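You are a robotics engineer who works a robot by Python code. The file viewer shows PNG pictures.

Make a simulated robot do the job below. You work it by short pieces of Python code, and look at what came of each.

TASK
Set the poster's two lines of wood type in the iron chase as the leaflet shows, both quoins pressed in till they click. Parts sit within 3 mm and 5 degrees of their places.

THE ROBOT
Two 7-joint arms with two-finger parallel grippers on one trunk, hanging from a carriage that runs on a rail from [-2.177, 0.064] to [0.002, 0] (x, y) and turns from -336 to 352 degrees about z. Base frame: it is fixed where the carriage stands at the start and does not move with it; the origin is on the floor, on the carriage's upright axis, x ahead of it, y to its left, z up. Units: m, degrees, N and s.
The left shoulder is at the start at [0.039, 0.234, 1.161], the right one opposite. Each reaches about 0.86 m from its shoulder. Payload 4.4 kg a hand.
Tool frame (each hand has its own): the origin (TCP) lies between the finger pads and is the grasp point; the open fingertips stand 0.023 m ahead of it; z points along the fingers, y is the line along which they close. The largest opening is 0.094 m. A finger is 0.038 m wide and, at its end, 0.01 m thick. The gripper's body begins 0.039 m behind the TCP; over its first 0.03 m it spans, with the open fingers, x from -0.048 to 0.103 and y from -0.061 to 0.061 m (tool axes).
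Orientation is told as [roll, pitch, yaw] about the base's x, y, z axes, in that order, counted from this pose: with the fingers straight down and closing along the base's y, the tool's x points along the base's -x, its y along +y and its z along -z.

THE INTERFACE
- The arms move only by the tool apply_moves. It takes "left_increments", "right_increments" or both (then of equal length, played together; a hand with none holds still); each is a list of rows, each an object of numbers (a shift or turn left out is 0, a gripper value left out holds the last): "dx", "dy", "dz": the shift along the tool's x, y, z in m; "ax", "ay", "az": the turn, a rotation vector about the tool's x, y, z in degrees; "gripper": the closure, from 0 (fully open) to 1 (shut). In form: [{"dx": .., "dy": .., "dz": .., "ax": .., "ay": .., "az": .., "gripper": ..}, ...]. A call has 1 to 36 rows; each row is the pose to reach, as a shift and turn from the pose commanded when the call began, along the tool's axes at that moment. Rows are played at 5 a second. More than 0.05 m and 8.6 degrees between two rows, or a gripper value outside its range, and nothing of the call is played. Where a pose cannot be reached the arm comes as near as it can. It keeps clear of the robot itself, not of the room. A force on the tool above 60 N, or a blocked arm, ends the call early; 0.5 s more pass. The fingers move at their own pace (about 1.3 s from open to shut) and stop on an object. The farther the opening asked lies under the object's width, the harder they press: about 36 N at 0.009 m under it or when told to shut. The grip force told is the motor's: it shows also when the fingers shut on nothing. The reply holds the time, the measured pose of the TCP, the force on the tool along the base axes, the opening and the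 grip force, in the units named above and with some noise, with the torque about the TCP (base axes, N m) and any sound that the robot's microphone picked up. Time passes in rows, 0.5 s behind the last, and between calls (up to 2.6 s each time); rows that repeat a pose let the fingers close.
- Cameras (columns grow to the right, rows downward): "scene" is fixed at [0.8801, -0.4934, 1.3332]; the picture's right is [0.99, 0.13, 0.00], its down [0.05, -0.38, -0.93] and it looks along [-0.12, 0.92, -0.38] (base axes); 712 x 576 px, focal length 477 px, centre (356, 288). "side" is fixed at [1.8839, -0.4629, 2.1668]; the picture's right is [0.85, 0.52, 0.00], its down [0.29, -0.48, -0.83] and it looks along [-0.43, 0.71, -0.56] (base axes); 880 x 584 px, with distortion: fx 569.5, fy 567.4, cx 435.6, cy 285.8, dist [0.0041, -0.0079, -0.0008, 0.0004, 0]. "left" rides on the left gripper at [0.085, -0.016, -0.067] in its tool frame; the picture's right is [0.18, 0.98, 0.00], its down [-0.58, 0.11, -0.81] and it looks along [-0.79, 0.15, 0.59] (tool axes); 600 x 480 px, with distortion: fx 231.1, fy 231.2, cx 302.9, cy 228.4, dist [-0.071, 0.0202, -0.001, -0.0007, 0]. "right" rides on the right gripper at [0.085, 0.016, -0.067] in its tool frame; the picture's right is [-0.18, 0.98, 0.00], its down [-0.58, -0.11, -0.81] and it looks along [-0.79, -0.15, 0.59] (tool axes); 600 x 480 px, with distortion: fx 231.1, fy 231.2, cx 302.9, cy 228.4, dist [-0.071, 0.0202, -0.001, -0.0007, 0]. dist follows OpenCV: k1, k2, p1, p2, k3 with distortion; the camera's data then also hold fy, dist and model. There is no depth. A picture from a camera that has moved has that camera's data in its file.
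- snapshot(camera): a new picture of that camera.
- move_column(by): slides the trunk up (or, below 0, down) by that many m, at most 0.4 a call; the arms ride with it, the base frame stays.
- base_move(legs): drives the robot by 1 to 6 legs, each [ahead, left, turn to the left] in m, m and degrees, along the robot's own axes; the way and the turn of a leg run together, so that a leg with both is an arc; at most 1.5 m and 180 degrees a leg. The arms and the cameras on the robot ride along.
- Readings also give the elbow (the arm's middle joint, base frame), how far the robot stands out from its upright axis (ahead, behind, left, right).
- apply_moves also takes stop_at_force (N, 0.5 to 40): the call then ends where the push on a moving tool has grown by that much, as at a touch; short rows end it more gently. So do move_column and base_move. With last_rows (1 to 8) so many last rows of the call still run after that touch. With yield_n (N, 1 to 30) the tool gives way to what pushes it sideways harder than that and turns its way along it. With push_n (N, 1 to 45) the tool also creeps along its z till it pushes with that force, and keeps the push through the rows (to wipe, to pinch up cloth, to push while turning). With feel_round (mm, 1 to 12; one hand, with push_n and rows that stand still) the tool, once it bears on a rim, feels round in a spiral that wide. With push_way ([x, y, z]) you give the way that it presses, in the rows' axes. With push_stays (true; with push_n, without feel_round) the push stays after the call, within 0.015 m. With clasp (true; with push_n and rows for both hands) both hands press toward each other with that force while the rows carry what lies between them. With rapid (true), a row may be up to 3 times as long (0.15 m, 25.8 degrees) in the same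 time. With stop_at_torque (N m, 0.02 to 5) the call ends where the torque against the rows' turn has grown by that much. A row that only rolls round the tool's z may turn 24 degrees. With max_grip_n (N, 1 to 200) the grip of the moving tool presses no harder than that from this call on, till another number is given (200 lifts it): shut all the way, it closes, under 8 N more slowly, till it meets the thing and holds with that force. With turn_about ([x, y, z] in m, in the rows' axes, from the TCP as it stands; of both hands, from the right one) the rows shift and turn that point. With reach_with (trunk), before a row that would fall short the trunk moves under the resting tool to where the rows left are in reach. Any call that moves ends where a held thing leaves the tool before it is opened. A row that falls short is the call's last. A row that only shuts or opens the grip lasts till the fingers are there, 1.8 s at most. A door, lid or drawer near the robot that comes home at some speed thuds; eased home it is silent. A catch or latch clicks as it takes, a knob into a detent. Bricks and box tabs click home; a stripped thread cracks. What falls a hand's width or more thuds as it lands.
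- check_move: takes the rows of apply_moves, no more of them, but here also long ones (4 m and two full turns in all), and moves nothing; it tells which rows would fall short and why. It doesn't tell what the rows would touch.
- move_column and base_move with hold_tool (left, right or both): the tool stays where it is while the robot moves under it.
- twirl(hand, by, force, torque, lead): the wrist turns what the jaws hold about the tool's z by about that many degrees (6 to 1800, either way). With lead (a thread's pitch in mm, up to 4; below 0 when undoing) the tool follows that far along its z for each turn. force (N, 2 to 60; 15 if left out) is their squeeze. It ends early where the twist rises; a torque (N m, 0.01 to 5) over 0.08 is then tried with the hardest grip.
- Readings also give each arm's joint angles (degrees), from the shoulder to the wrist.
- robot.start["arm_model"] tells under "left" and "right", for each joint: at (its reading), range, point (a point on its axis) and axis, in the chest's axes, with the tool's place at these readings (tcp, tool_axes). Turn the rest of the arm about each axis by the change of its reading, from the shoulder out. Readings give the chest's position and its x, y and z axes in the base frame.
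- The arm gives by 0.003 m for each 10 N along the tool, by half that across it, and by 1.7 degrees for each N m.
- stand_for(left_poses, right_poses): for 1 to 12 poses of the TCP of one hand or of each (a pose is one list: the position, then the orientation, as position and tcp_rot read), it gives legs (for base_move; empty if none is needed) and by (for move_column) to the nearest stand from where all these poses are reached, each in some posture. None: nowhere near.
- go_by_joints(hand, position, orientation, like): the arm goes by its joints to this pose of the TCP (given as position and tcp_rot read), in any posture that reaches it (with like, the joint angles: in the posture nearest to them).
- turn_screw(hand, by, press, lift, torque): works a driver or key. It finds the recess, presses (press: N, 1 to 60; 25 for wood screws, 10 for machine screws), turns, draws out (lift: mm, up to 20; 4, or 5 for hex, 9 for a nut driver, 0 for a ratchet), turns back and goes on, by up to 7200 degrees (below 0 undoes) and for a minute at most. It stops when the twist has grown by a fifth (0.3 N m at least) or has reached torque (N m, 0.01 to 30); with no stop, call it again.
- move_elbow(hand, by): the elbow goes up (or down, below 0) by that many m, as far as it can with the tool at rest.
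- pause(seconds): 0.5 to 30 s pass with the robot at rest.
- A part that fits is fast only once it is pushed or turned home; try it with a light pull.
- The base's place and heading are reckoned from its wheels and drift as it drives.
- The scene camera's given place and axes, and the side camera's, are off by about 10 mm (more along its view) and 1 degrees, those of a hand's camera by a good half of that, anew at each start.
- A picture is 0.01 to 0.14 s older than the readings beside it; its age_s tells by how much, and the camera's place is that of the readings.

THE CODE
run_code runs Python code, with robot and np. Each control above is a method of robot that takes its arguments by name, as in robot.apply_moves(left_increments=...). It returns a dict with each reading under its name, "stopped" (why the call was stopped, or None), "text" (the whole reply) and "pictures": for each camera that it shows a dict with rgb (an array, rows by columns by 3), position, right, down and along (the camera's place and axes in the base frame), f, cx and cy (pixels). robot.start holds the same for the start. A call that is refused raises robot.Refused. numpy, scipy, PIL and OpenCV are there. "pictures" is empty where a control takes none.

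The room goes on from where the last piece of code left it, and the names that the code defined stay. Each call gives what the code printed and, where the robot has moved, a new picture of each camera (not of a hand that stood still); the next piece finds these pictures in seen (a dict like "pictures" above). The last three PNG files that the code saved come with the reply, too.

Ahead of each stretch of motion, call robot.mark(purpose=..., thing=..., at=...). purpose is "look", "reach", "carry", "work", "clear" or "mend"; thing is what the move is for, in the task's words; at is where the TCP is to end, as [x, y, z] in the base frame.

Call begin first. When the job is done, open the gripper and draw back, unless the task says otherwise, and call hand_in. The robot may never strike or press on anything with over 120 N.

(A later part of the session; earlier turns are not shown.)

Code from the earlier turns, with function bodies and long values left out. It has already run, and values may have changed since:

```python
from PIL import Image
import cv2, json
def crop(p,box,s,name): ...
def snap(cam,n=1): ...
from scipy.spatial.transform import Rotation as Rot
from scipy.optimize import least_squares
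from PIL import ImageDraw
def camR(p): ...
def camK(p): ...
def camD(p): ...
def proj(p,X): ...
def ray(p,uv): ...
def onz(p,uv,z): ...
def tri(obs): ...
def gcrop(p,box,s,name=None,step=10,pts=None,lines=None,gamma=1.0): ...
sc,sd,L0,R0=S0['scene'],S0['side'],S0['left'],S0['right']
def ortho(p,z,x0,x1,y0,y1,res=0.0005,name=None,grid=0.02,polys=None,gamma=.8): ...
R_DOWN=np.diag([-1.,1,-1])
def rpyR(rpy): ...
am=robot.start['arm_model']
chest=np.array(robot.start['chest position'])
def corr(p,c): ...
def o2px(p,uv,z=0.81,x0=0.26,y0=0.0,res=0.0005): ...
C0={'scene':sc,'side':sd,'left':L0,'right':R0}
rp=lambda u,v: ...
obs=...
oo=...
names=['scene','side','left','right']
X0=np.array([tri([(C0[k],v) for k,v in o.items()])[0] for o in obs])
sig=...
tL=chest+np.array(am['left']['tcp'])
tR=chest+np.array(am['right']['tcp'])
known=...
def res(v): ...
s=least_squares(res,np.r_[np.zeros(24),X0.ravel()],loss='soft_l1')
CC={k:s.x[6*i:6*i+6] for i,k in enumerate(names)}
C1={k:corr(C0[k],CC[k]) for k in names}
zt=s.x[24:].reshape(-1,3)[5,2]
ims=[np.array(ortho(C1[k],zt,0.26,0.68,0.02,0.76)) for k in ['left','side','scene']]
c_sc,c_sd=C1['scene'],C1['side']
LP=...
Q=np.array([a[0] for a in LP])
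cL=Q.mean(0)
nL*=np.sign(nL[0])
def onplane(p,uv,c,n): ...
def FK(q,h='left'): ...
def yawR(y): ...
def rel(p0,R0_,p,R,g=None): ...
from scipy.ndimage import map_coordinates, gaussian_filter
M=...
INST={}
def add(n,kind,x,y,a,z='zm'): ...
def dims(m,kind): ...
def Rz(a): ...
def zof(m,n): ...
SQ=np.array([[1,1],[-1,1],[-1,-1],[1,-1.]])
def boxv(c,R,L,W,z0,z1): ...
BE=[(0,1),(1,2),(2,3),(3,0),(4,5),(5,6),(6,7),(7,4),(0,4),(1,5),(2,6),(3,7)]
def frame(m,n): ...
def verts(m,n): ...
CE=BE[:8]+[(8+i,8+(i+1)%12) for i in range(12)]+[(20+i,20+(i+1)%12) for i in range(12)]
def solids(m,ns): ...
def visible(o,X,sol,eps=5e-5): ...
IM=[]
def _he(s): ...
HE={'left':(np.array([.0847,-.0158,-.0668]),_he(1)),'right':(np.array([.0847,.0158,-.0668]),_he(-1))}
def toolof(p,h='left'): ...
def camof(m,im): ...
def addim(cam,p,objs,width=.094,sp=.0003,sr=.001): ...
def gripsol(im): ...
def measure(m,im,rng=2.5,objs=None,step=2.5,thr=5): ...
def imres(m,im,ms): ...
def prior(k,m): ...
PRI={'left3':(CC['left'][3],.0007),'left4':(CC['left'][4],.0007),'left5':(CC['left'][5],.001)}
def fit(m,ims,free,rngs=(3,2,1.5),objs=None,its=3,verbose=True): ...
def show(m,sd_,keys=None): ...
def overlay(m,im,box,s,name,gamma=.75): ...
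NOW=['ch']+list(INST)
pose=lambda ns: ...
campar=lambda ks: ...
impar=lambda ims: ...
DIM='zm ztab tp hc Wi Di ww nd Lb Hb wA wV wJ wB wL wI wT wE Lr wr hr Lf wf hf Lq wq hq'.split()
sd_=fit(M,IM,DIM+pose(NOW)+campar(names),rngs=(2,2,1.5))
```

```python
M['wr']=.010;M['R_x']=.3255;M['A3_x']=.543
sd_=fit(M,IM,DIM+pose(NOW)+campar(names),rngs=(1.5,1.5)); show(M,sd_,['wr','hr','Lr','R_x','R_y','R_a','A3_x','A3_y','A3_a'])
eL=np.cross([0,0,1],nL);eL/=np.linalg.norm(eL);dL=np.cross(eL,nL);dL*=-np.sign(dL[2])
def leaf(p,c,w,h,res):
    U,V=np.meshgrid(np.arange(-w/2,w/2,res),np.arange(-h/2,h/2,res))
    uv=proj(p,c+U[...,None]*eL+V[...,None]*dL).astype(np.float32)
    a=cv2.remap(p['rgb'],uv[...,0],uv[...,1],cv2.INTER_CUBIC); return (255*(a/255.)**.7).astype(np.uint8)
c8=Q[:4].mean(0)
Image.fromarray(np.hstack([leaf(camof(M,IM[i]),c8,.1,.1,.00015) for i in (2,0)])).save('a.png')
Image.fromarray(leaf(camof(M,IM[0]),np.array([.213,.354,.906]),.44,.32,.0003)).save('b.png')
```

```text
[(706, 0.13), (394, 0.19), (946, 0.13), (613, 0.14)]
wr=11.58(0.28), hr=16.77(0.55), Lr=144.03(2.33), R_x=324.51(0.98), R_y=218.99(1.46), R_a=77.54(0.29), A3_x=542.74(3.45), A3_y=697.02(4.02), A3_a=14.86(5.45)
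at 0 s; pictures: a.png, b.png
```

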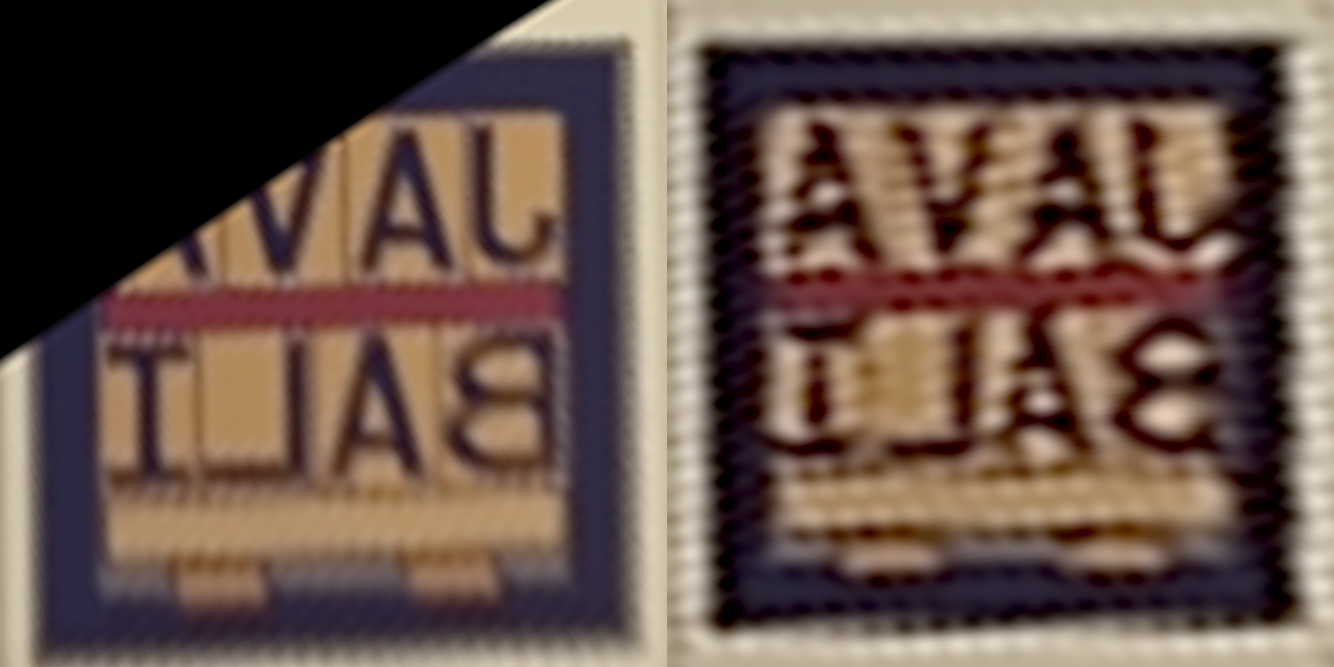

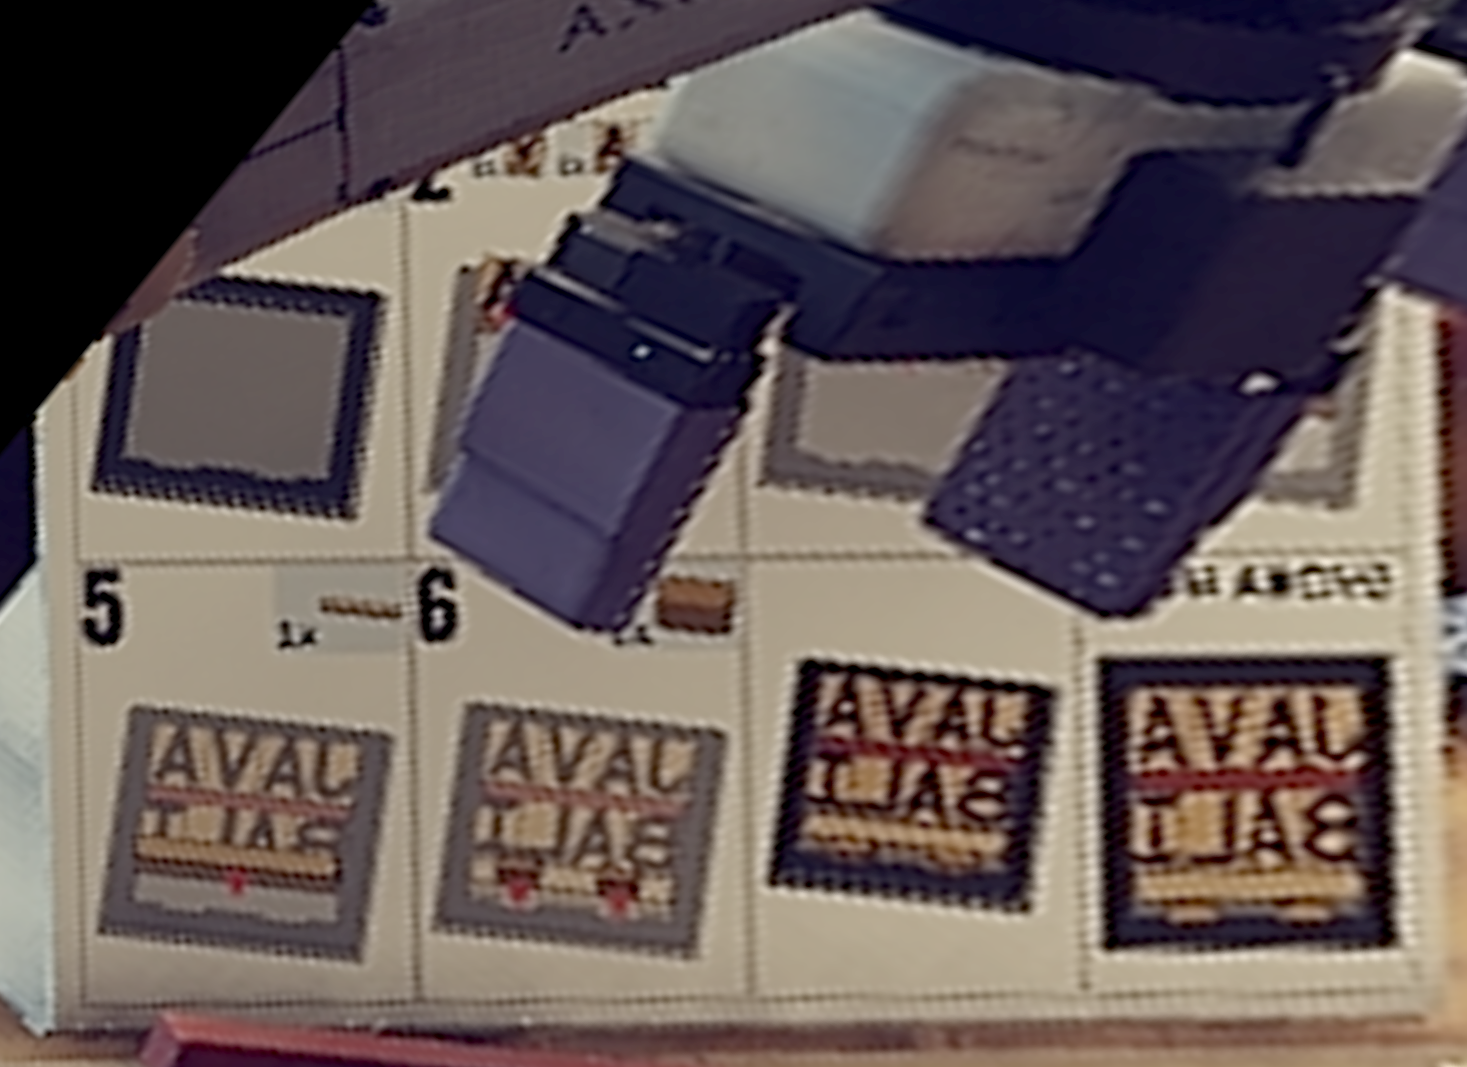

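```python
cs=camof(M,IM[1])
lines=[]
for z in (0.9,1.0,1.1,1.2):
    lines.append(proj(cs,np.array([[.18*np.cos(a),.18*np.sin(a),z] for a in np.linspace(-1,2,30)])))
lines.append(proj(cs,np.array([[.277,.144,.778],[.124,.137,1.047],[.141,.555,1.047],[.293,.559,.78]])))
gcrop(sd,(0,170,200,450),4,'a.png',step=20,gamma=.7,lines=lines,pts=proj(cs,np.array([[.039,.234,1.161],[.039,.161,1.161],[.09,.603,1.107]])))
for x in (.07,.09,.11): print(onplane(cs,[(65,322),(38,263),(0,358)],np.array([x,0,0]),np.array([1,0,0])).round(3))
```

```text
[[ 0.07   0.157  1.019]
 [ 0.07   0.157  1.248]
 [ 0.07  -0.047  1.013]]
[[ 0.09   0.15   1.032]
 [ 0.09   0.15   1.258]
 [ 0.09  -0.051  1.026]]
[[ 0.11   0.143  1.045]
 [ 0.11   0.143  1.268]
 [ 0.11  -0.056  1.039]]
at 0 s; pictures: a.png
```

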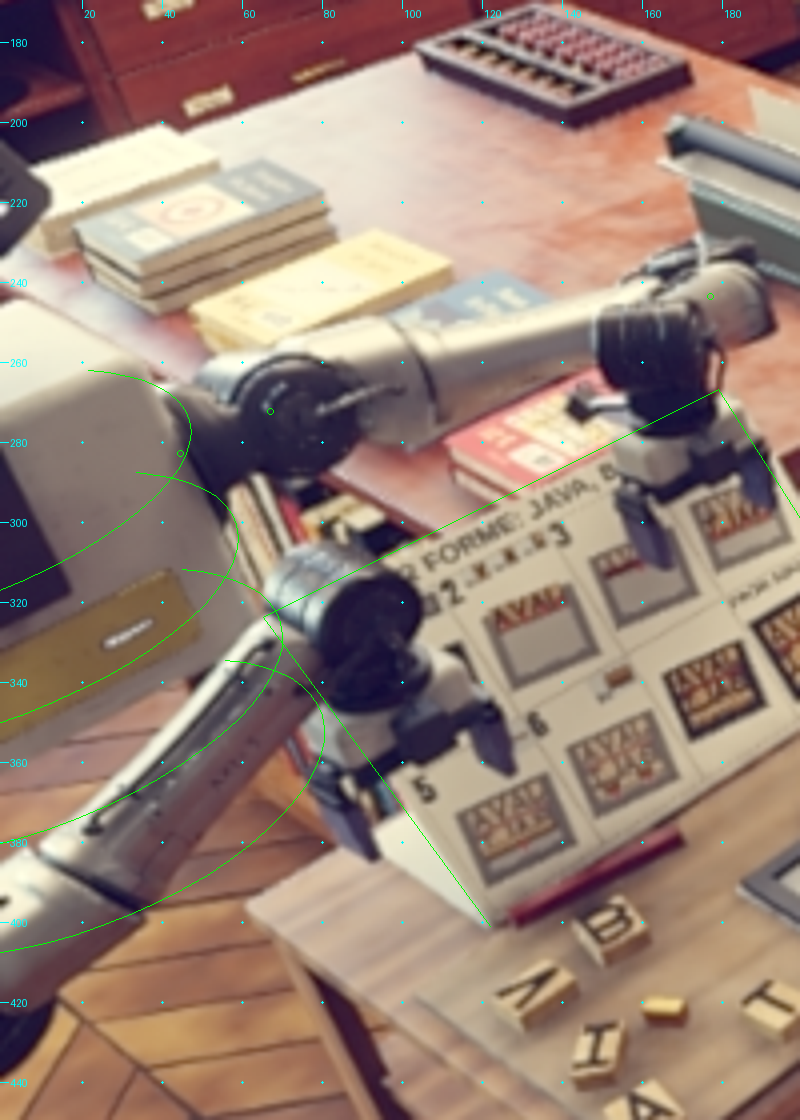

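```python
robot.mark(purpose='reach',thing='wood type A',at=[.543,.697,.816])
r=robot.move_column(by=0.05); print(r['stopped'],r['left_position'],r['chest position'])
pA=snap('left',4); addim('left',pA,NOW)
r=robot.base_move(legs=[[0,0,-27]]); print(r['text'])
pB=snap('left',4); print(toolof(pA)[0],toolof(pB)[0],pB['std'])
LAST=r
```

```text
None [0.319, 0.4075, 1.1162] [-0.0013, 0.0008, 1.2115]
t: 2.8
left_position: [0.4648, 0.2215, 1.1165]
left_tcp_rot: [0.0, 0.0, -26.4]
left_contact_force: [0.0, 0.4, 0.3]
left_wrist_torque: [0.02, 0.03, 0.01]
left_gripper_width: 0.0941
left_finger_force: 0.0
left_joint angles: [16.1, 79.8, 3.7, 133.8, 96.8, -111.3, 46.2]
left_elbow: [0.3408, 0.5004, 1.1587]
right_position: [0.4294, -0.1285, 1.1196]
right_tcp_rot: [0.0, 0.0, -26.3]
right_contact_force: [0.2, 0.5, -0.9]
right_wrist_torque: [0.03, -0.03, 0.01]
right_gripper_width: 0.0939
right_finger_force: 0.0
right_joint angles: [78.2, 2.2, -65.1, 96.6, 80.0, -115.1, 89.6]
right_elbow: [0.2693, -0.3774, 1.1488]
trunk travel left (down, up): [-0.348, 0.422]
robot x, y, heading: [0.002, -0.0003, -26.5]
stands out: [0.5, 0.094, 0.681, 0.305]
chest position: [-0.0011, 0.0003, 1.2115]
chest axes: [[0.8965, -0.4431, 0.0004], [0.4431, 0.8965, -0.0006], [-0.0001, 0.0007, 1.0]]
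[0.31841842 0.40743389 1.1158314 ] [0.46495056 0.22302664 1.11666641] [0. 0. 0.]
at 3 s; pictures: scene, right, left, side
```

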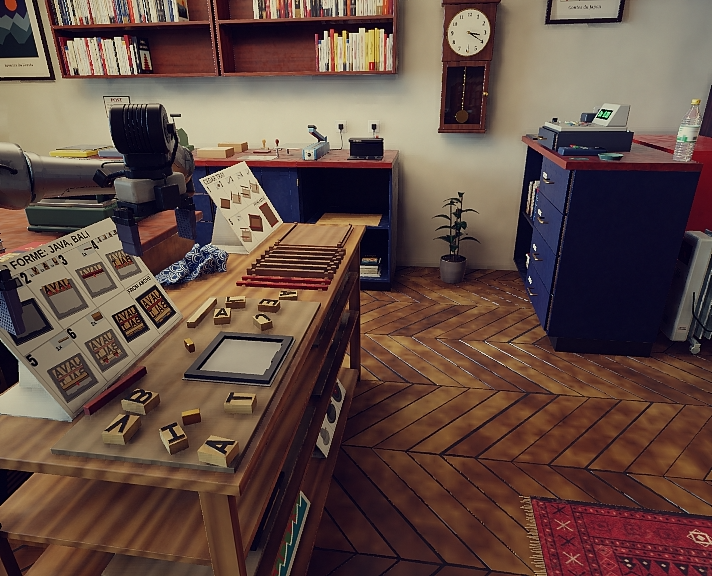

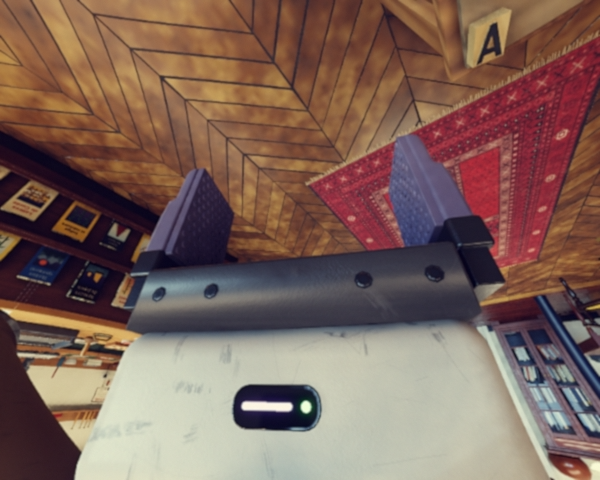

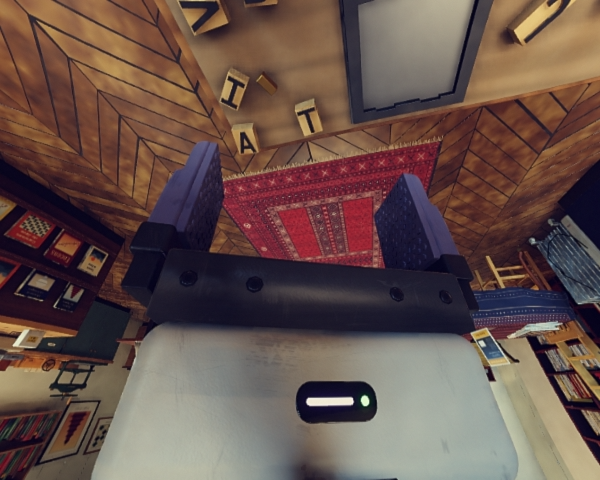

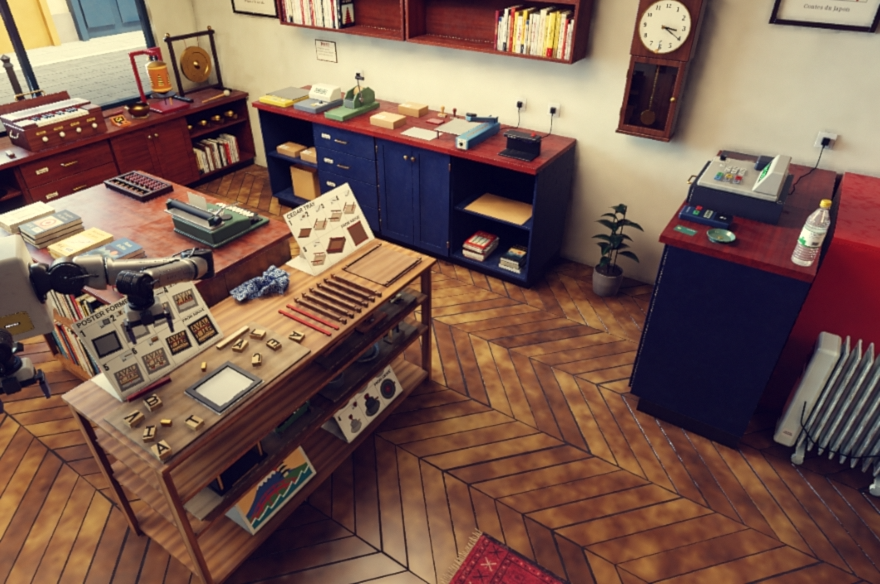

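```python
sc1=snap('scene',8)
Image.fromarray(leaf(corr(sc1,np.array([M['scene%d'%i] for i in range(6)])),np.array([.208,.354,.915]),.44,.33,.0003)).save('b.png')
addim('left',pB,NOW)
CMD=dict(p=np.array([.4649,.2226,1.1166]),R=yawR(-26.35),yaw=-26.35,tilt=np.zeros(2),g=0.)
LOG=[]
def G(w): return float(np.clip(1-w/.094,0,1))
def poseR(yaw,tilt): return Rot.from_rotvec([tilt[0],tilt[1],0],degrees=True).as_matrix()@yawR(yaw)
def plan(wps,v=.035,wmax=8.0,acc=.012,rad=.03):
    """wps: dicts p,yaw,tilt,w(opening),v(speed cap on the segment), r(corner radius). returns rows of [x,y,z,yaw,tx,ty,g]"""
    S=[np.r_[CMD['p'],CMD['yaw'],CMD['tilt'],CMD['g']]];vs=[];rs=[0]
    for w in wps:
        s=S[-1].copy()
        if 'p' in w: s[:3]=w['p']
        if 'd' in w: s[:3]+=w['d']
        if 'yaw' in w: s[3]=w['yaw']
        if 'tilt' in w: s[4:6]=w['tilt']
        if 'w' in w: s[6]=G(w['w'])
        S.append(s);vs.append(w.get('v',v));rs.append(w.get('r',rad))
    def dist(a,b): return max(np.linalg.norm(a[:3]-b[:3]),np.linalg.norm(a[3:6]-b[3:6])*v/wmax,1e-7)
    Ls=[dist(S[i],S[i+1]) for i in range(len(wps))]; pts=[S[0]];vv=[vs[0]]
    cut=[0]+[min(rs[i],Ls[i-1]*.5,Ls[i]*.5) for i in range(1,len(wps))]+[0]
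    for i in range(len(wps)):
        a,b=S[i],S[i+1]; t0,t1=cut[i]/Ls[i],1-cut[i+1]/Ls[i]
        for t in np.linspace(t0,t1,60)[1:]: pts.append(a+(b-a)*t);vv.append(vs[i])
        if i+1<len(wps) and cut[i+1]>0:
            p0=a+(b-a)*t1;p2=b+(S[i+2]-b)*cut[i+1]/Ls[i+1]
            for t in np.linspace(0,1,30)[1:]: pts.append((1-t)**2*p0+2*t*(1-t)*b+t*t*p2);vv.append(min(max(vs[i],vs[i+1]),max(cut[i+1]*.8,min(vs[i],vs[i+1],.004))))
    pts=np.array(pts);vv=np.array(vv,float);ds=np.array([dist(pts[i],pts[i+1]) for i in range(len(pts)-1)])
    vv[0]=vv[-1]=0
    for i in range(len(ds)): vv[i+1]=min(vv[i+1],np.sqrt(vv[i]**2+2*acc*ds[i]))
    for i in range(len(ds))[::-1]: vv[i]=min(vv[i],np.sqrt(vv[i+1]**2+2*acc*.6*ds[i]))
    T=np.r_[0,np.cumsum(ds/np.maximum((vv[1:]+vv[:-1])/2,1e-6))]; n=int(np.ceil(T[-1]))
    tt=np.linspace(0,T[-1],n+1)[1:]
    return np.stack([np.interp(tt,T,pts[:,k]) for k in range(7)],1)
def mkrows(rows):
    out=[];gl=CMD['g']
    for s in rows:
        r=rel(CMD['p'],CMD['R'],s[:3],poseR(s[3],s[4:6]),s[6] if abs(s[6]-gl)>1e-9 else None); gl=s[6]
        if abs(s[3]-CMD['yaw'])>180:
            a=np.array([r['ax'],r['ay'],r['az']]);n=np.linalg.norm(a);a=a*(n-360)/n; r.update(ax=float(a[0]),ay=float(a[1]),az=float(a[2]))
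        out.append(r)
    return out
def play(rows,quiet=False,**kw):
    global LAST
    rows=np.array(rows); assert len(rows)<=36,len(rows)
    r=robot.apply_moves(left_increments=mkrows(rows),**kw); LAST=r; s=rows[-1]
    CMD.update(p=s[:3].copy(),yaw=s[3],tilt=s[4:6].copy(),R=poseR(s[3],s[4:6]),g=s[6])
    t,R=toolof(r['pictures']['left']) if 'left' in r['pictures'] else (np.array(r['left_position']),rpyR(r['left_tcp_rot']))
    LOG.append(dict(cmd=dict(CMD),t=t,R=R,r={k:v for k,v in r.items() if k!='pictures'}))
    extra=[l for l in r['text'].split('\n') if not l.startswith(('left_','right_','t:','trunk','robot x','stands','chest'))]
    print('n',len(rows),'stop',r['stopped'],'cmd',s[:4].round(4),'cam-cmd',((t-s[:3])*1e3).round(1),Rot.from_matrix(R@CMD['R'].T).as_rotvec(degrees=True).round(2),'read-cmd',((np.array(r['left_position'])-s[:3])*1e3).round(1),
      'F',r['left_contact_force'],'T',r['left_wrist_torque'],'w',r['left_gripper_width'],r['left_finger_force'],extra)
    if not quiet: print('   q',r['left_joint angles'],'elbow',r['left_elbow'],'chest',r['chest position'],'clear',armclear(r).round(3))
    return r
LEAF=np.array([[.277,.144,.778],[.124,.137,1.047],[.141,.555,1.047],[.293,.559,.78]])
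_u,_v=np.meshgrid(np.linspace(0,1,30),np.linspace(0,1,40));LEAFP=(LEAF[0]+_u[...,None]*(LEAF[1]-LEAF[0])+_v[...,None]*(LEAF[3]-LEAF[0])).reshape(-1,3)
def clr(pts):
    out=[]
    for a,b in((1,3),(3,5)):
        X=np.linspace(pts[a],pts[b],20); out.append(np.linalg.norm(X[:,None]-LEAFP,axis=-1).min())
    return np.array(out)
def armclear(r):
    return clr(FK(r['left_joint angles'])[2]@np.array(r['chest axes'])+r['chest position'])
def go(wps,quiet=False,**kw):
    pk={k:kw.pop(k) for k in('v','wmax','acc','rad') if k in kw}
    return play(plan(wps,**pk),quiet,**kw)
def look(n=4,**kw):
    im=addim('left',snap('left',n),NOW,LAST['left_gripper_width'],**kw); im['cmd']=dict(CMD); return im
r=go([dict(p=[.505,.43,.96],yaw=-55,w=.08)]); im=look()
```

```text
n 12 stop None cmd [  0.505   0.43    0.96  -55.   ] cam-cmd [-0.3  1.4  2.5] [0.05 0.28 0.  ] read-cmd [-0.3  1.4  2.5] F [-0.4, 0.4, -0.3] T [-0.02, 0.0, -0.04] w 0.0798 0.1 ["left joints allow a turn about the tool's z of: [140.0, -210.0]"]
   q [-45.7, 61.4, 50.6, 111.7, 72.3, -98.5, -29.7] elbow [0.2011, 0.5419, 1.0865] chest [-0.0011, 0.0011, 1.2117] clear [0.072 0.072]
at 6 s; pictures: scene, left, side, b.png
```

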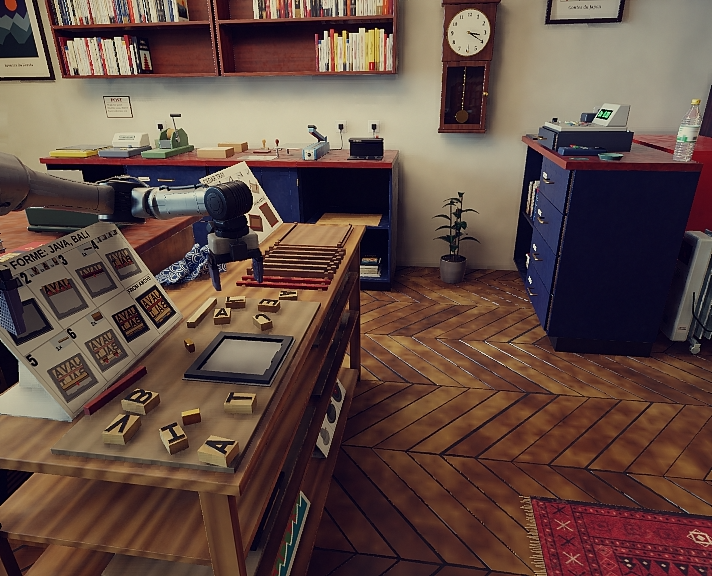

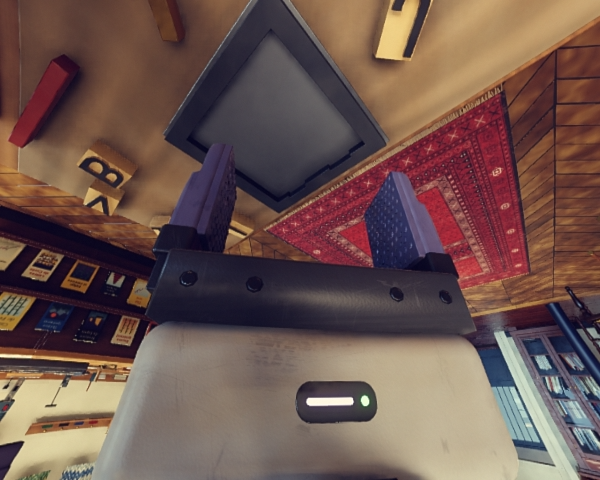

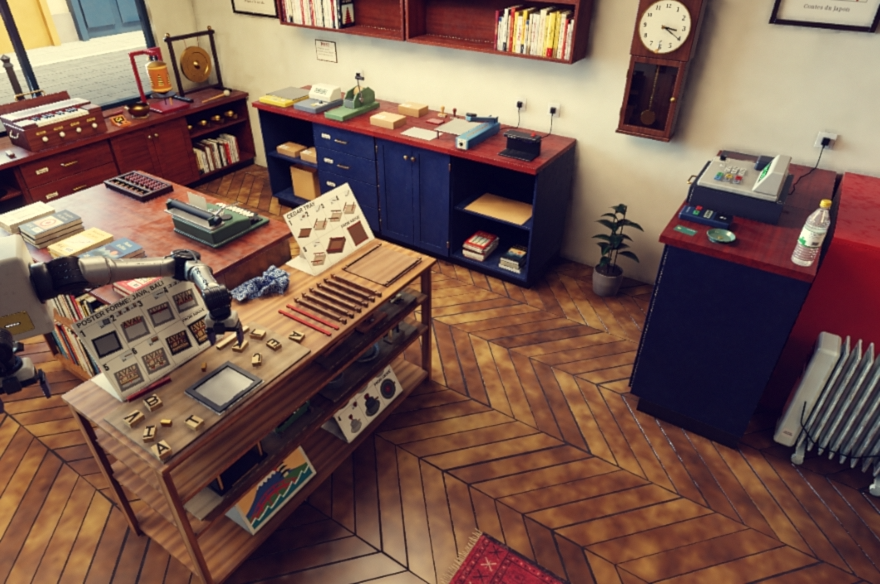

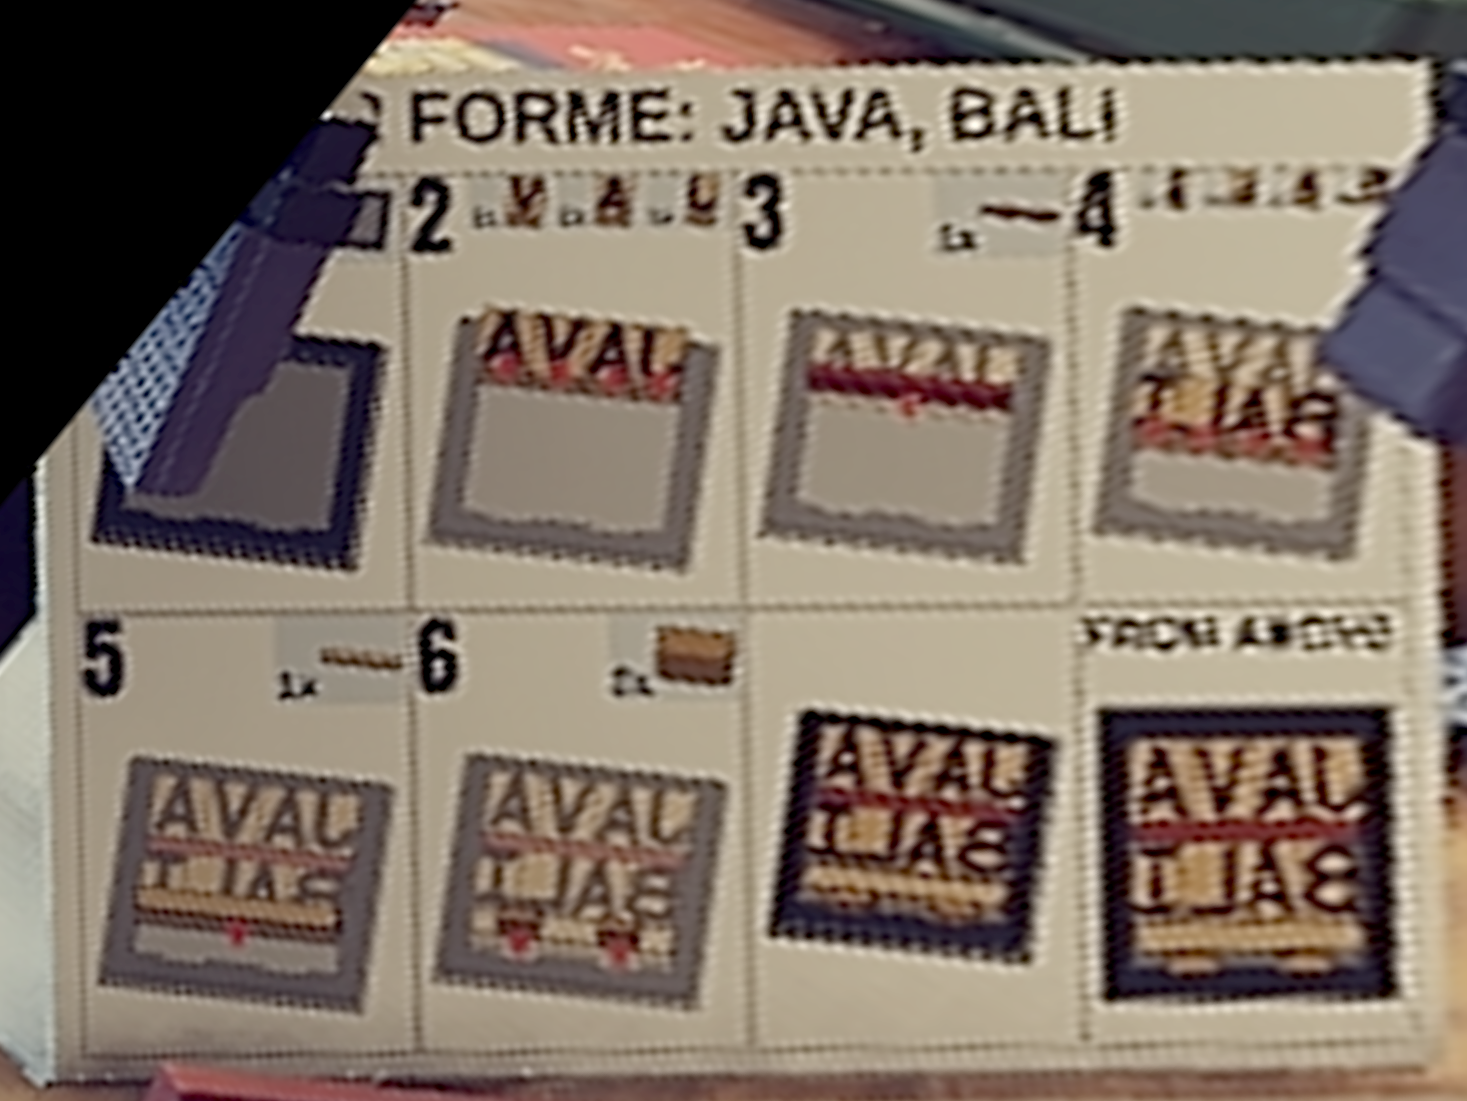

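```python
print((toolof(im['p'])[0]-CMD['p'])*1e3,Rot.from_matrix(toolof(im['p'])[1]@CMD['R'].T).as_rotvec(degrees=True))
def arm_pts(r): return FK(r['left_joint angles'])[2]@np.array(r['chest axes'])+r['chest position']
def swivel(r):
    P_=arm_pts(r);S,E,W=P_[1],P_[3],P_[5];a=(W-S)/np.linalg.norm(W-S);s=np.cross([0,0,1],a);s/=np.linalg.norm(s);u=np.cross(a,s)
    return np.degrees(np.arctan2((E-S)@u,(E-S)@s))
SH=arm_pts(LAST)[1]; print(SH,swivel(LAST))
def pred(p,sw,zs=None):
    S=SH.copy()
    if zs: S[2]=zs
    W=np.array(p)+[0,0,.162];d=np.linalg.norm(W-S);a=(W-S)/d;s=np.cross([0,0,1],a);s/=np.linalg.norm(s);u=np.cross(a,s)
    c=(.376**2-.327**2+d*d)/2/d;rr=np.sqrt(max(0,.376**2-c*c));E=S+a*c+rr*(np.cos(np.radians(sw))*s+np.sin(np.radians(sw))*u)
    return round(d,3),E.round(3),clr([0,S,0,E,0,W]).min().round(3)
for t in np.linspace(0,1,6):
    p=np.array([.505,.43,.96])*(1-t)+t*np.array([.543,.697,.87]); print(p.round(3),[pred(p,s)[2] for s in(-16,-25,-40)],pred(p,-16))
print(pred([.543,.697,.815],-16))
for i in range(5):
    IM[i]['sp']=.001;IM[i]['sr']=.002
for i in (5,6): IM[i]['sp']=.001;IM[i]['sr']=.002
sd_=fit(M,IM[4:],impar(IM[4:]),rngs=(5,3,2)); show(M,sd_,impar(IM[4:]))
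sd_=fit(M,IM,DIM+pose(NOW)+campar(names)+impar(IM),rngs=(2,1.5)); show(M,sd_);show(M,sd_,impar(IM[2:]))
overlay(M,IM[6],(0,0,450,240),3.4,'a.png',gamma=.6)
```

```text
[0.42345944 1.78980075 1.82733243] [0.06195228 0.28688742 0.12782999]
[0.13857833 0.19342595 1.2117    ] -16.03659410366971
[0.505 0.43  0.96 ] [np.float64(0.071), np.float64(0.054), np.float64(0.035)] (np.float64(0.445), array([0.2  , 0.542, 1.086]), np.float64(0.071))
[0.513 0.483 0.942] [np.float64(0.062), np.float64(0.046), np.float64(0.031)] (np.float64(0.485), array([0.192, 0.542, 1.082]), np.float64(0.062))
[0.52  0.537 0.924] [np.float64(0.062), np.float64(0.048), np.float64(0.037)] (np.float64(0.529), array([0.193, 0.541, 1.079]), np.float64(0.062))
[0.528 0.59  0.906] [np.float64(0.072), np.float64(0.06), np.float64(0.051)] (np.float64(0.574), array([0.205, 0.539, 1.078]), np.float64(0.072))
[0.535 0.644 0.888] [np.float64(0.093), np.float64(0.085), np.float64(0.078)] (np.float64(0.622), array([0.229, 0.534, 1.08 ]), np.float64(0.093))
[0.543 0.697 0.87 ] [np.float64(0.123), np.float64(0.117), np.float64(0.113)] (np.float64(0.67), array([0.272, 0.522, 1.087]), np.float64(0.123))
(np.float64(0.687), array([0.296, 0.503, 1.067]), np.float64(0.125))
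[(909, 0.15), (598, 0.14), (891, 0.27)]
im4_0=0.03(0.07), im4_1=-0.05(0.05), im4_2=-0.06(0.04), im4_3=-0.50(0.53), im4_4=-0.16(0.50), im4_5=0.01(0.30), im5_0=-0.03(0.08), im5_1=0.04(0.06), im5_2=-0.13(0.05), im5_3=-0.35(0.56), im5_4=-0.77(0.51), im5_5=1.89(0.42), im6_0=-0.03(0.07), im6_1=0.05(0.04), im6_2=-0.02(0.04), im6_3=-0.84(0.25), im6_4=-0.86(0.35), im6_5=0.21(0.19)
[(700, 0.15), (389, 0.2), (944, 0.14), (612, 0.14), (901, 0.14), (600, 0.13), (884, 0.16)]
zm=790.49(1.31), ztab=779.79(2.87), tp=2.42(0.34), hc=9.13(0.23), Wi=145.53(0.43), Di=141.41(0.47), ww=18.05(0.11), nd=4.00(0.27), Lb=50.31(0.24), Hb=19.17(0.23), wA=38.56(0.39), wV=38.20(0.30), wJ=30.76(0.26), wB=40.00(0.58), wL=36.82(0.63), wI=30.45(0.35), wT=34.59(0.71), wE=32.74(1.05), Lr=143.93(1.06), wr=11.76(0.14), hr=16.51(0.34), Lf=144.28(0.96), wf=19.09(0.25), hf=16.61(0.78), Lq=28.90(0.74), wq=11.79(0.35), hq=18.61(0.53), ch_x=523.99(0.86), ch_y=365.08(0.81), ch_a=-1.65(0.16), A1_x=586.52(1.21), A1_y=74.91(1.16), A1_a=169.15(0.92), V_x=402.59(0.94), V_y=107.59(0.99), V_a=-90.99(0.46), A2_x=411.36(0.97), A2_y=539.81(1.02), A2_a=107.49(0.95), A3_x=542.23(3.47), A3_y=697.29(4.03), A3_a=14.75(5.39), J_x=521.60(1.00), J_y=518.61(0.99), J_a=-48.12(0.59), B_x=393.90(0.85), B_y=183.98(0.88), B_a=-11.32(0.61), L_x=415.67(1.12), L_y=622.54(1.23), L_a=16.83(1.05), I_x=501.24(1.04), I_y=95.65(1.05), I_a=134.25(0.69), T_x=579.14(1.10), T_y=198.22(0.98), T_a=3.50(1.31), E_x=511.15(1.30), E_y=610.80(1.30), E_a=-5.61(1.58), R_x=324.69(0.84), R_y=219.23(0.98), R_a=77.57(0.18), F_x=349.65(0.99), F_y=560.49(1.13), F_a=90.37(0.21), Q1_x=392.96(0.83), Q1_y=389.96(0.80), Q1_a=132.01(1.59), Q2_x=507.34(1.10), Q2_y=151.15(1.00), Q2_a=28.86(2.59), scene0=-0.82(0.13), scene1=0.28(0.17), scene2=0.76(0.17), scene3=0.52(3.30), scene4=-0.28(3.12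), scene5=2.73(3.58), side0=0.20(0.16), side1=-0.32(0.18), side2=-0.35(0.21), side3=0.46(6.25), side4=1.18(6.34), side5=-2.62(7.83), left0=-0.17(0.10), left1=-0.03(0.13), left2=-0.14(0.11), left3=-2.82(0.61), left4=2.02(0.66), left5=-5.61(0.84), right0=0.03(0.23), right1=-0.16(0.19), right2=0.21(0.18), right3=1.22(1.51), right4=1.77(1.85), right5=-1.62(1.66)
im2_0=-0.00(0.08), im2_1=0.00(0.07), im2_2=0.05(0.07), im2_3=0.20(0.69), im2_4=0.32(0.66), im2_5=-0.35(0.60), im3_0=0.00(0.11), im3_1=-0.02(0.11), im3_2=0.02(0.11), im3_3=0.10(0.97), im3_4=0.14(0.97), im3_5=-0.13(0.97), im4_0=0.03(0.08), im4_1=-0.05(0.08), im4_2=-0.01(0.07), im4_3=-0.23(0.72), im4_4=0.08(0.68), im4_5=-0.37(0.63), im5_0=-0.03(0.09), im5_1=0.03(0.08), im5_2=-0.04(0.08), im5_3=-0.03(0.75), im5_4=-0.37(0.72), im5_5=0.93(0.68), im6_0=-0.02(0.09), im6_1=0.02(0.08), im6_2=-0.02(0.08), im6_3=0.01(0.72), im6_4=-0.34(0.71), im6_5=-0.20(0.66)
at 6 s; pictures: a.png
```

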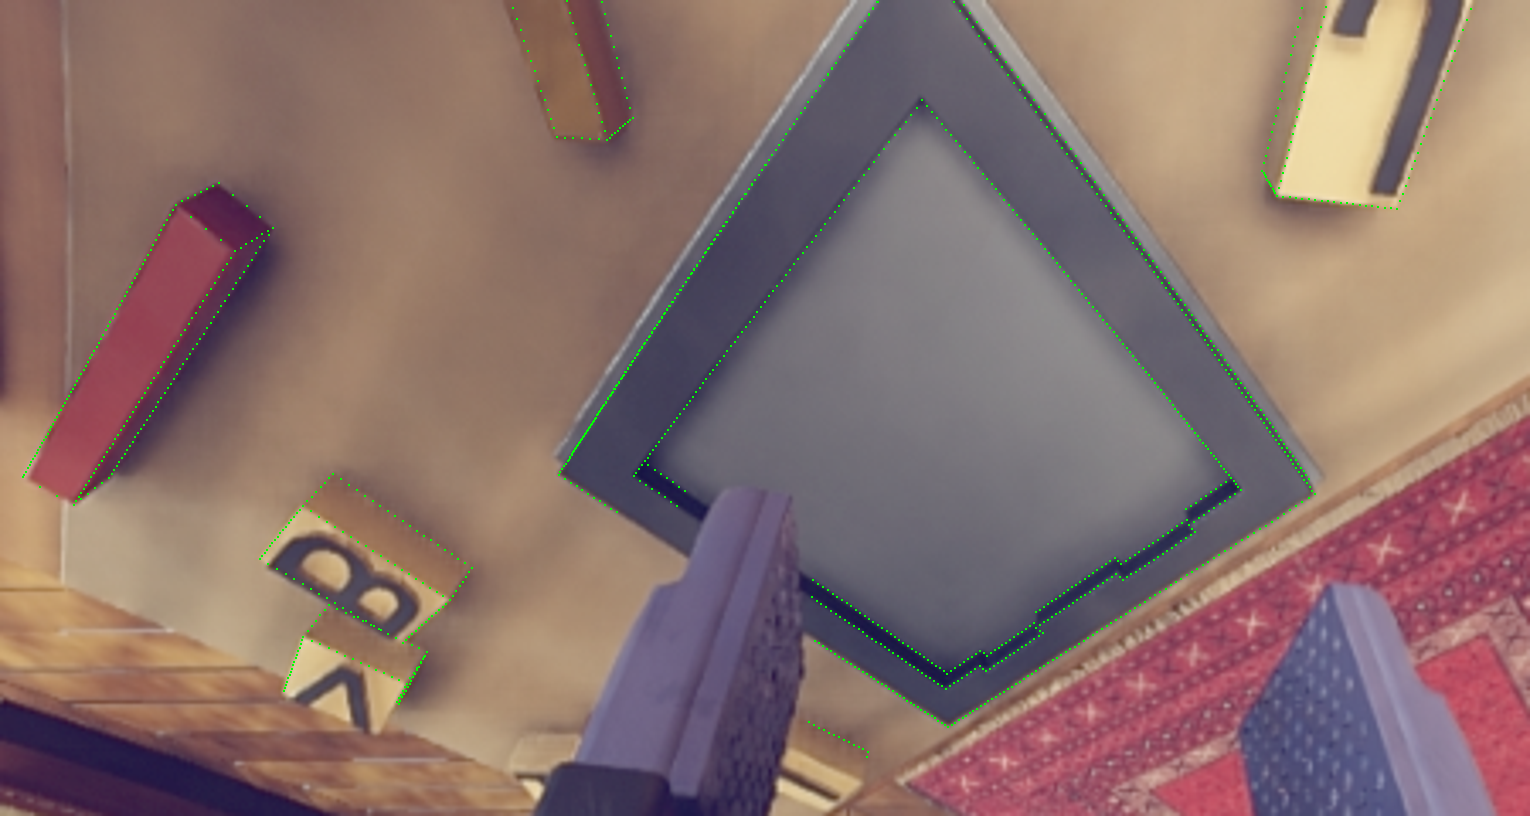

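```python
rows=plan([dict(p=[.550,.62,.955],yaw=-70),dict(p=[.5425,.695,.895],yaw=-75,w=.072),dict(p=[.5425,.695,.855])])
print([pred(s[:3],-20)[2] for s in rows])
print(robot.check_move(left_increments=mkrows(rows))['text'])
r=play(rows); im=look(sp=.0007); print(swivel(r),(toolof(im['p'])[0]-CMD['p'])*1e3)
overlay(M,im,(100,0,520,280),3.4,'a.png',gamma=.8)
```

```text
[np.float64(0.062), np.float64(0.062), np.float64(0.064), np.float64(0.068), np.float64(0.076), np.float64(0.086), np.float64(0.096), np.float64(0.103), np.float64(0.107), np.float64(0.11), np.float64(0.114), np.float64(0.117), np.float64(0.119), np.float64(0.119), np.float64(0.119), np.float64(0.119)]
every row is in reach
n 16 stop None cmd [  0.5425   0.695    0.855  -75.    ] cam-cmd [-0.9  0.5  2. ] [-0.03  0.1   0.3 ] read-cmd [-0.9  0.5  2. ] F [-0.5, 0.2, 0.1] T [0.01, 0.01, 0.0] w 0.0729 0.1 ["left joints allow a turn about the tool's z of: [70.0, -280.0]"]
   q [-26.7, 70.9, 25.8, 43.7, 79.6, -76.4, -102.0] elbow [0.2761, 0.5281, 1.1024] chest [-0.0011, 0.001, 1.2117] clear [0.13  0.145]
-3.9874477303105427 [0.10529112 2.10228093 2.4762902 ]
at 9 s; pictures: scene, left, side, a.png
```

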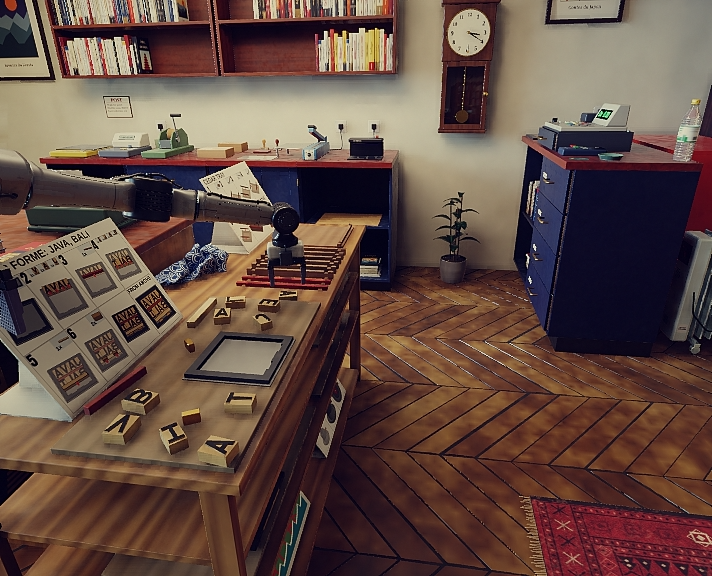

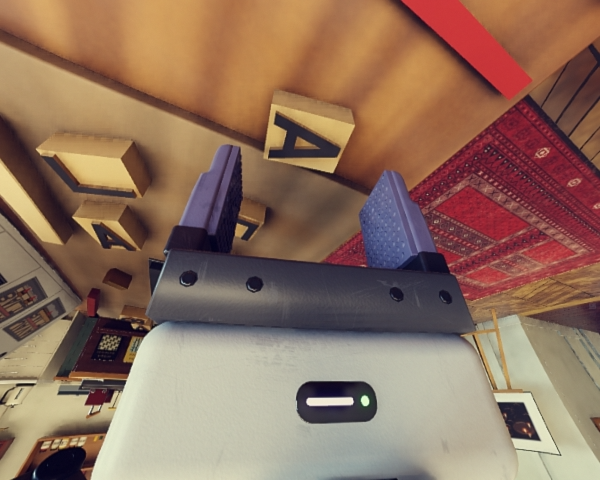

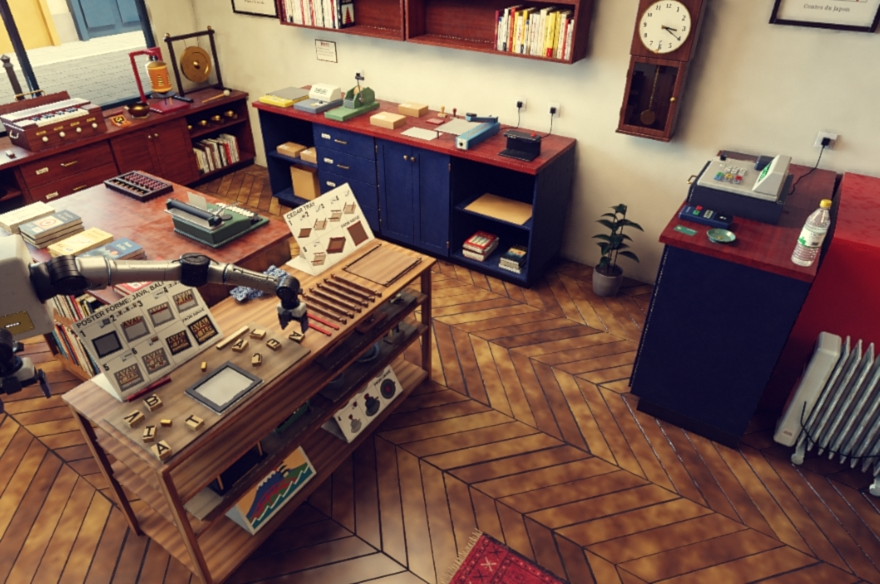

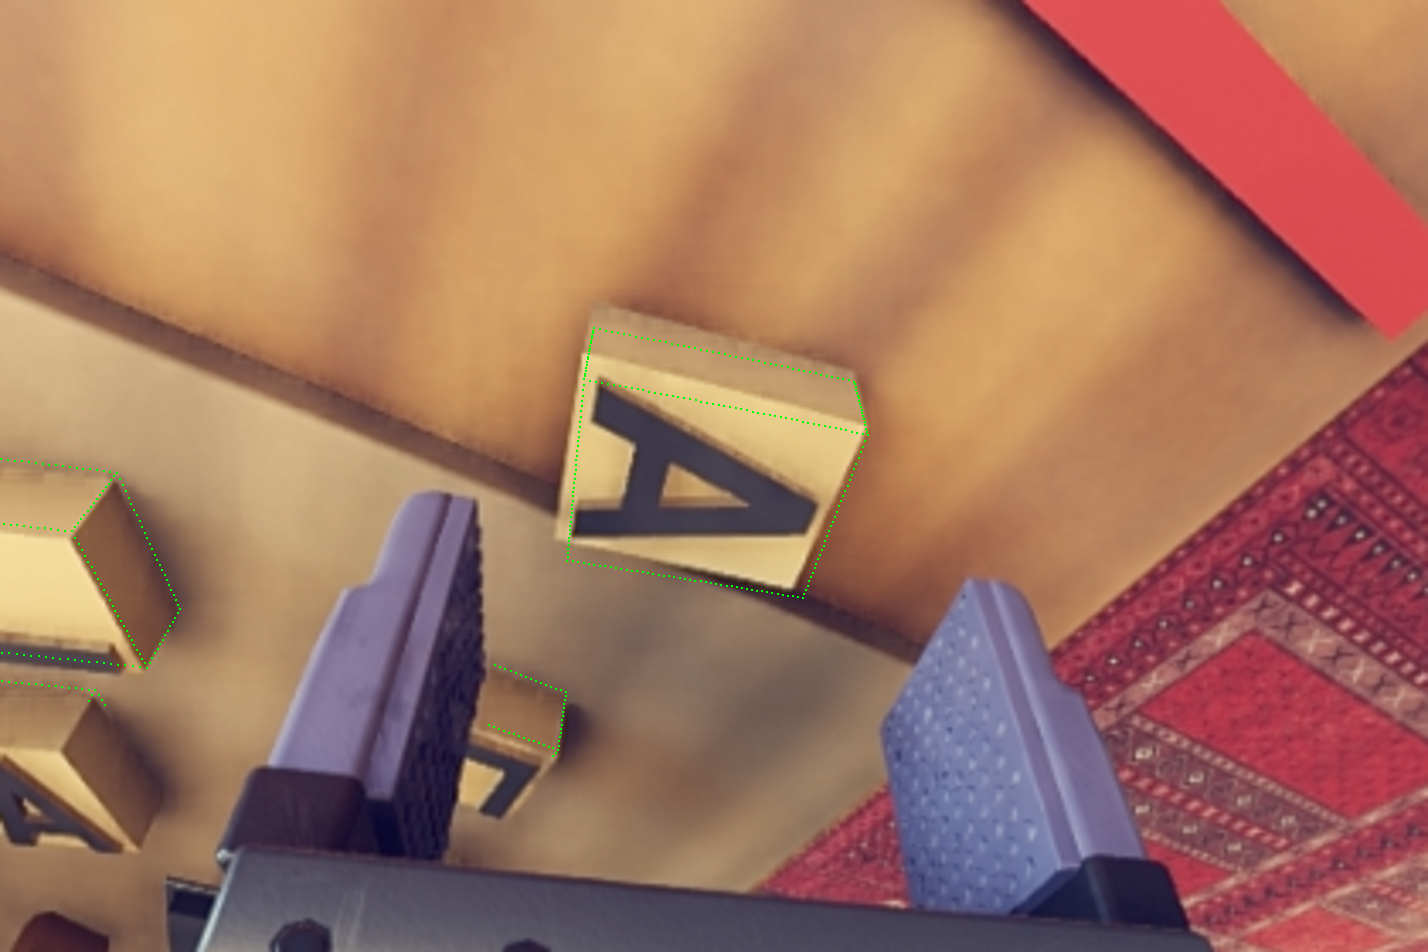

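```python
def initbox(im,n,uvs):
    X=onz(camof(M,im),uvs,zof(M,n)+dims(M,INST[n]['kind'])[2]); return X
X=initbox(im,'A3',np.array([(583,353),(868,428),(795,590),(556,538)])/3.4+[99.5,-.5]); print(X.round(4))
M['A3_x'],M['A3_y']=X.mean(0)[:2]; d=X[1]-X[0]+X[2]-X[3]; M['A3_a']=np.arctan2(d[1],d[0])
sd_=fit(M,[im],pose(['A3','L','E'])+['ztab']+impar([im]),rngs=(3,2))
sd_=fit(M,IM,DIM+pose(NOW)+campar(names)+impar(IM),rngs=(2,1.5)); show(M,sd_,DIM+pose(['A3','ch'])+campar(['left'])+impar(IM[-2:]))
overlay(M,im,(0,60,420,300),3.6,'a.png',gamma=.8)
r=robot.snapshot(camera='left'); print(r.keys()); print((toolof(r['pictures']['left'])[0]-CMD['p'])*1e3,(toolof(seen['left'])[0]-CMD['p'])*1e3)
def camtool(m):
    return corr(dict(L0,position=HE['left'][0],right=HE['left'][1][0],down=HE['left'][1][1],along=HE['left'][1][2]),np.array([m['left%d'%i] for i in range(6)]))
def fingerlines(w):
    ls=[]
    for s in (-1,1):
        ls.append(proj(camtool(M),np.array([[.019,s*w/2,-.02],[.019,s*w/2,.023],[-.019,s*w/2,.023],[-.019,s*w/2,-.01]])))
        ls.append(proj(camtool(M),np.array([[.019,s*w/2,.023],[.019,s*(w/2+.01),.023],[.019,s*(w/2+.01),.0]])))
    return ls
gcrop(im['p'],(150,130,450,290),5,'b.png',lines=fingerlines(.0729),gamma=.7)
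```

```text
[[0.5113 0.7136 0.799 ]
 [0.5609 0.7234 0.799 ]
 [0.5688 0.6862 0.799 ]
 [0.519  0.6766 0.799 ]]
[(332, 0.15)]
[(701, 0.15), (385, 0.19), (939, 0.14), (611, 0.13), (897, 0.14), (600, 0.13), (884, 0.17), (323, 0.11)]
zm=791.27(0.98), ztab=779.59(1.16), tp=2.44(0.31), hc=9.13(0.23), Wi=145.28(0.33), Di=141.18(0.37), ww=18.00(0.11), nd=3.99(0.27), Lb=50.24(0.18), Hb=19.25(0.16), wA=38.31(0.24), wV=38.10(0.29), wJ=30.68(0.25), wB=39.97(0.58), wL=36.32(0.41), wI=30.38(0.35), wT=34.46(0.72), wE=32.54(0.73), Lr=143.71(1.03), wr=11.73(0.14), hr=16.49(0.33), Lf=144.04(0.84), wf=19.23(0.20), hf=16.53(0.34), Lq=28.83(0.73), wq=11.77(0.35), hq=18.57(0.52), A3_x=539.61(0.79), A3_y=699.96(0.92), A3_a=11.38(0.30), ch_x=523.82(0.70), ch_y=364.90(0.63), ch_a=-1.67(0.12), left0=-0.18(0.09), left1=-0.03(0.10), left2=-0.12(0.09), left3=-2.94(0.59), left4=2.07(0.65), left5=-5.47(0.83), im6_0=-0.03(0.09), im6_1=0.00(0.08), im6_2=-0.02(0.08), im6_3=-0.12(0.60), im6_4=-0.02(0.59), im6_5=-0.34(0.55), im7_0=0.01(0.06), im7_1=0.01(0.06), im7_2=0.01(0.06), im7_3=-0.00(0.63), im7_4=-0.25(0.60), im7_5=0.16(0.60)
dict_keys(['stopped', 'text', 'taken', 'pictures'])
[0.10529112 2.10228093 2.4762902 ] [0.10529112 2.10228093 2.4762902 ]
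at 9 s; pictures: a.png, b.png
```

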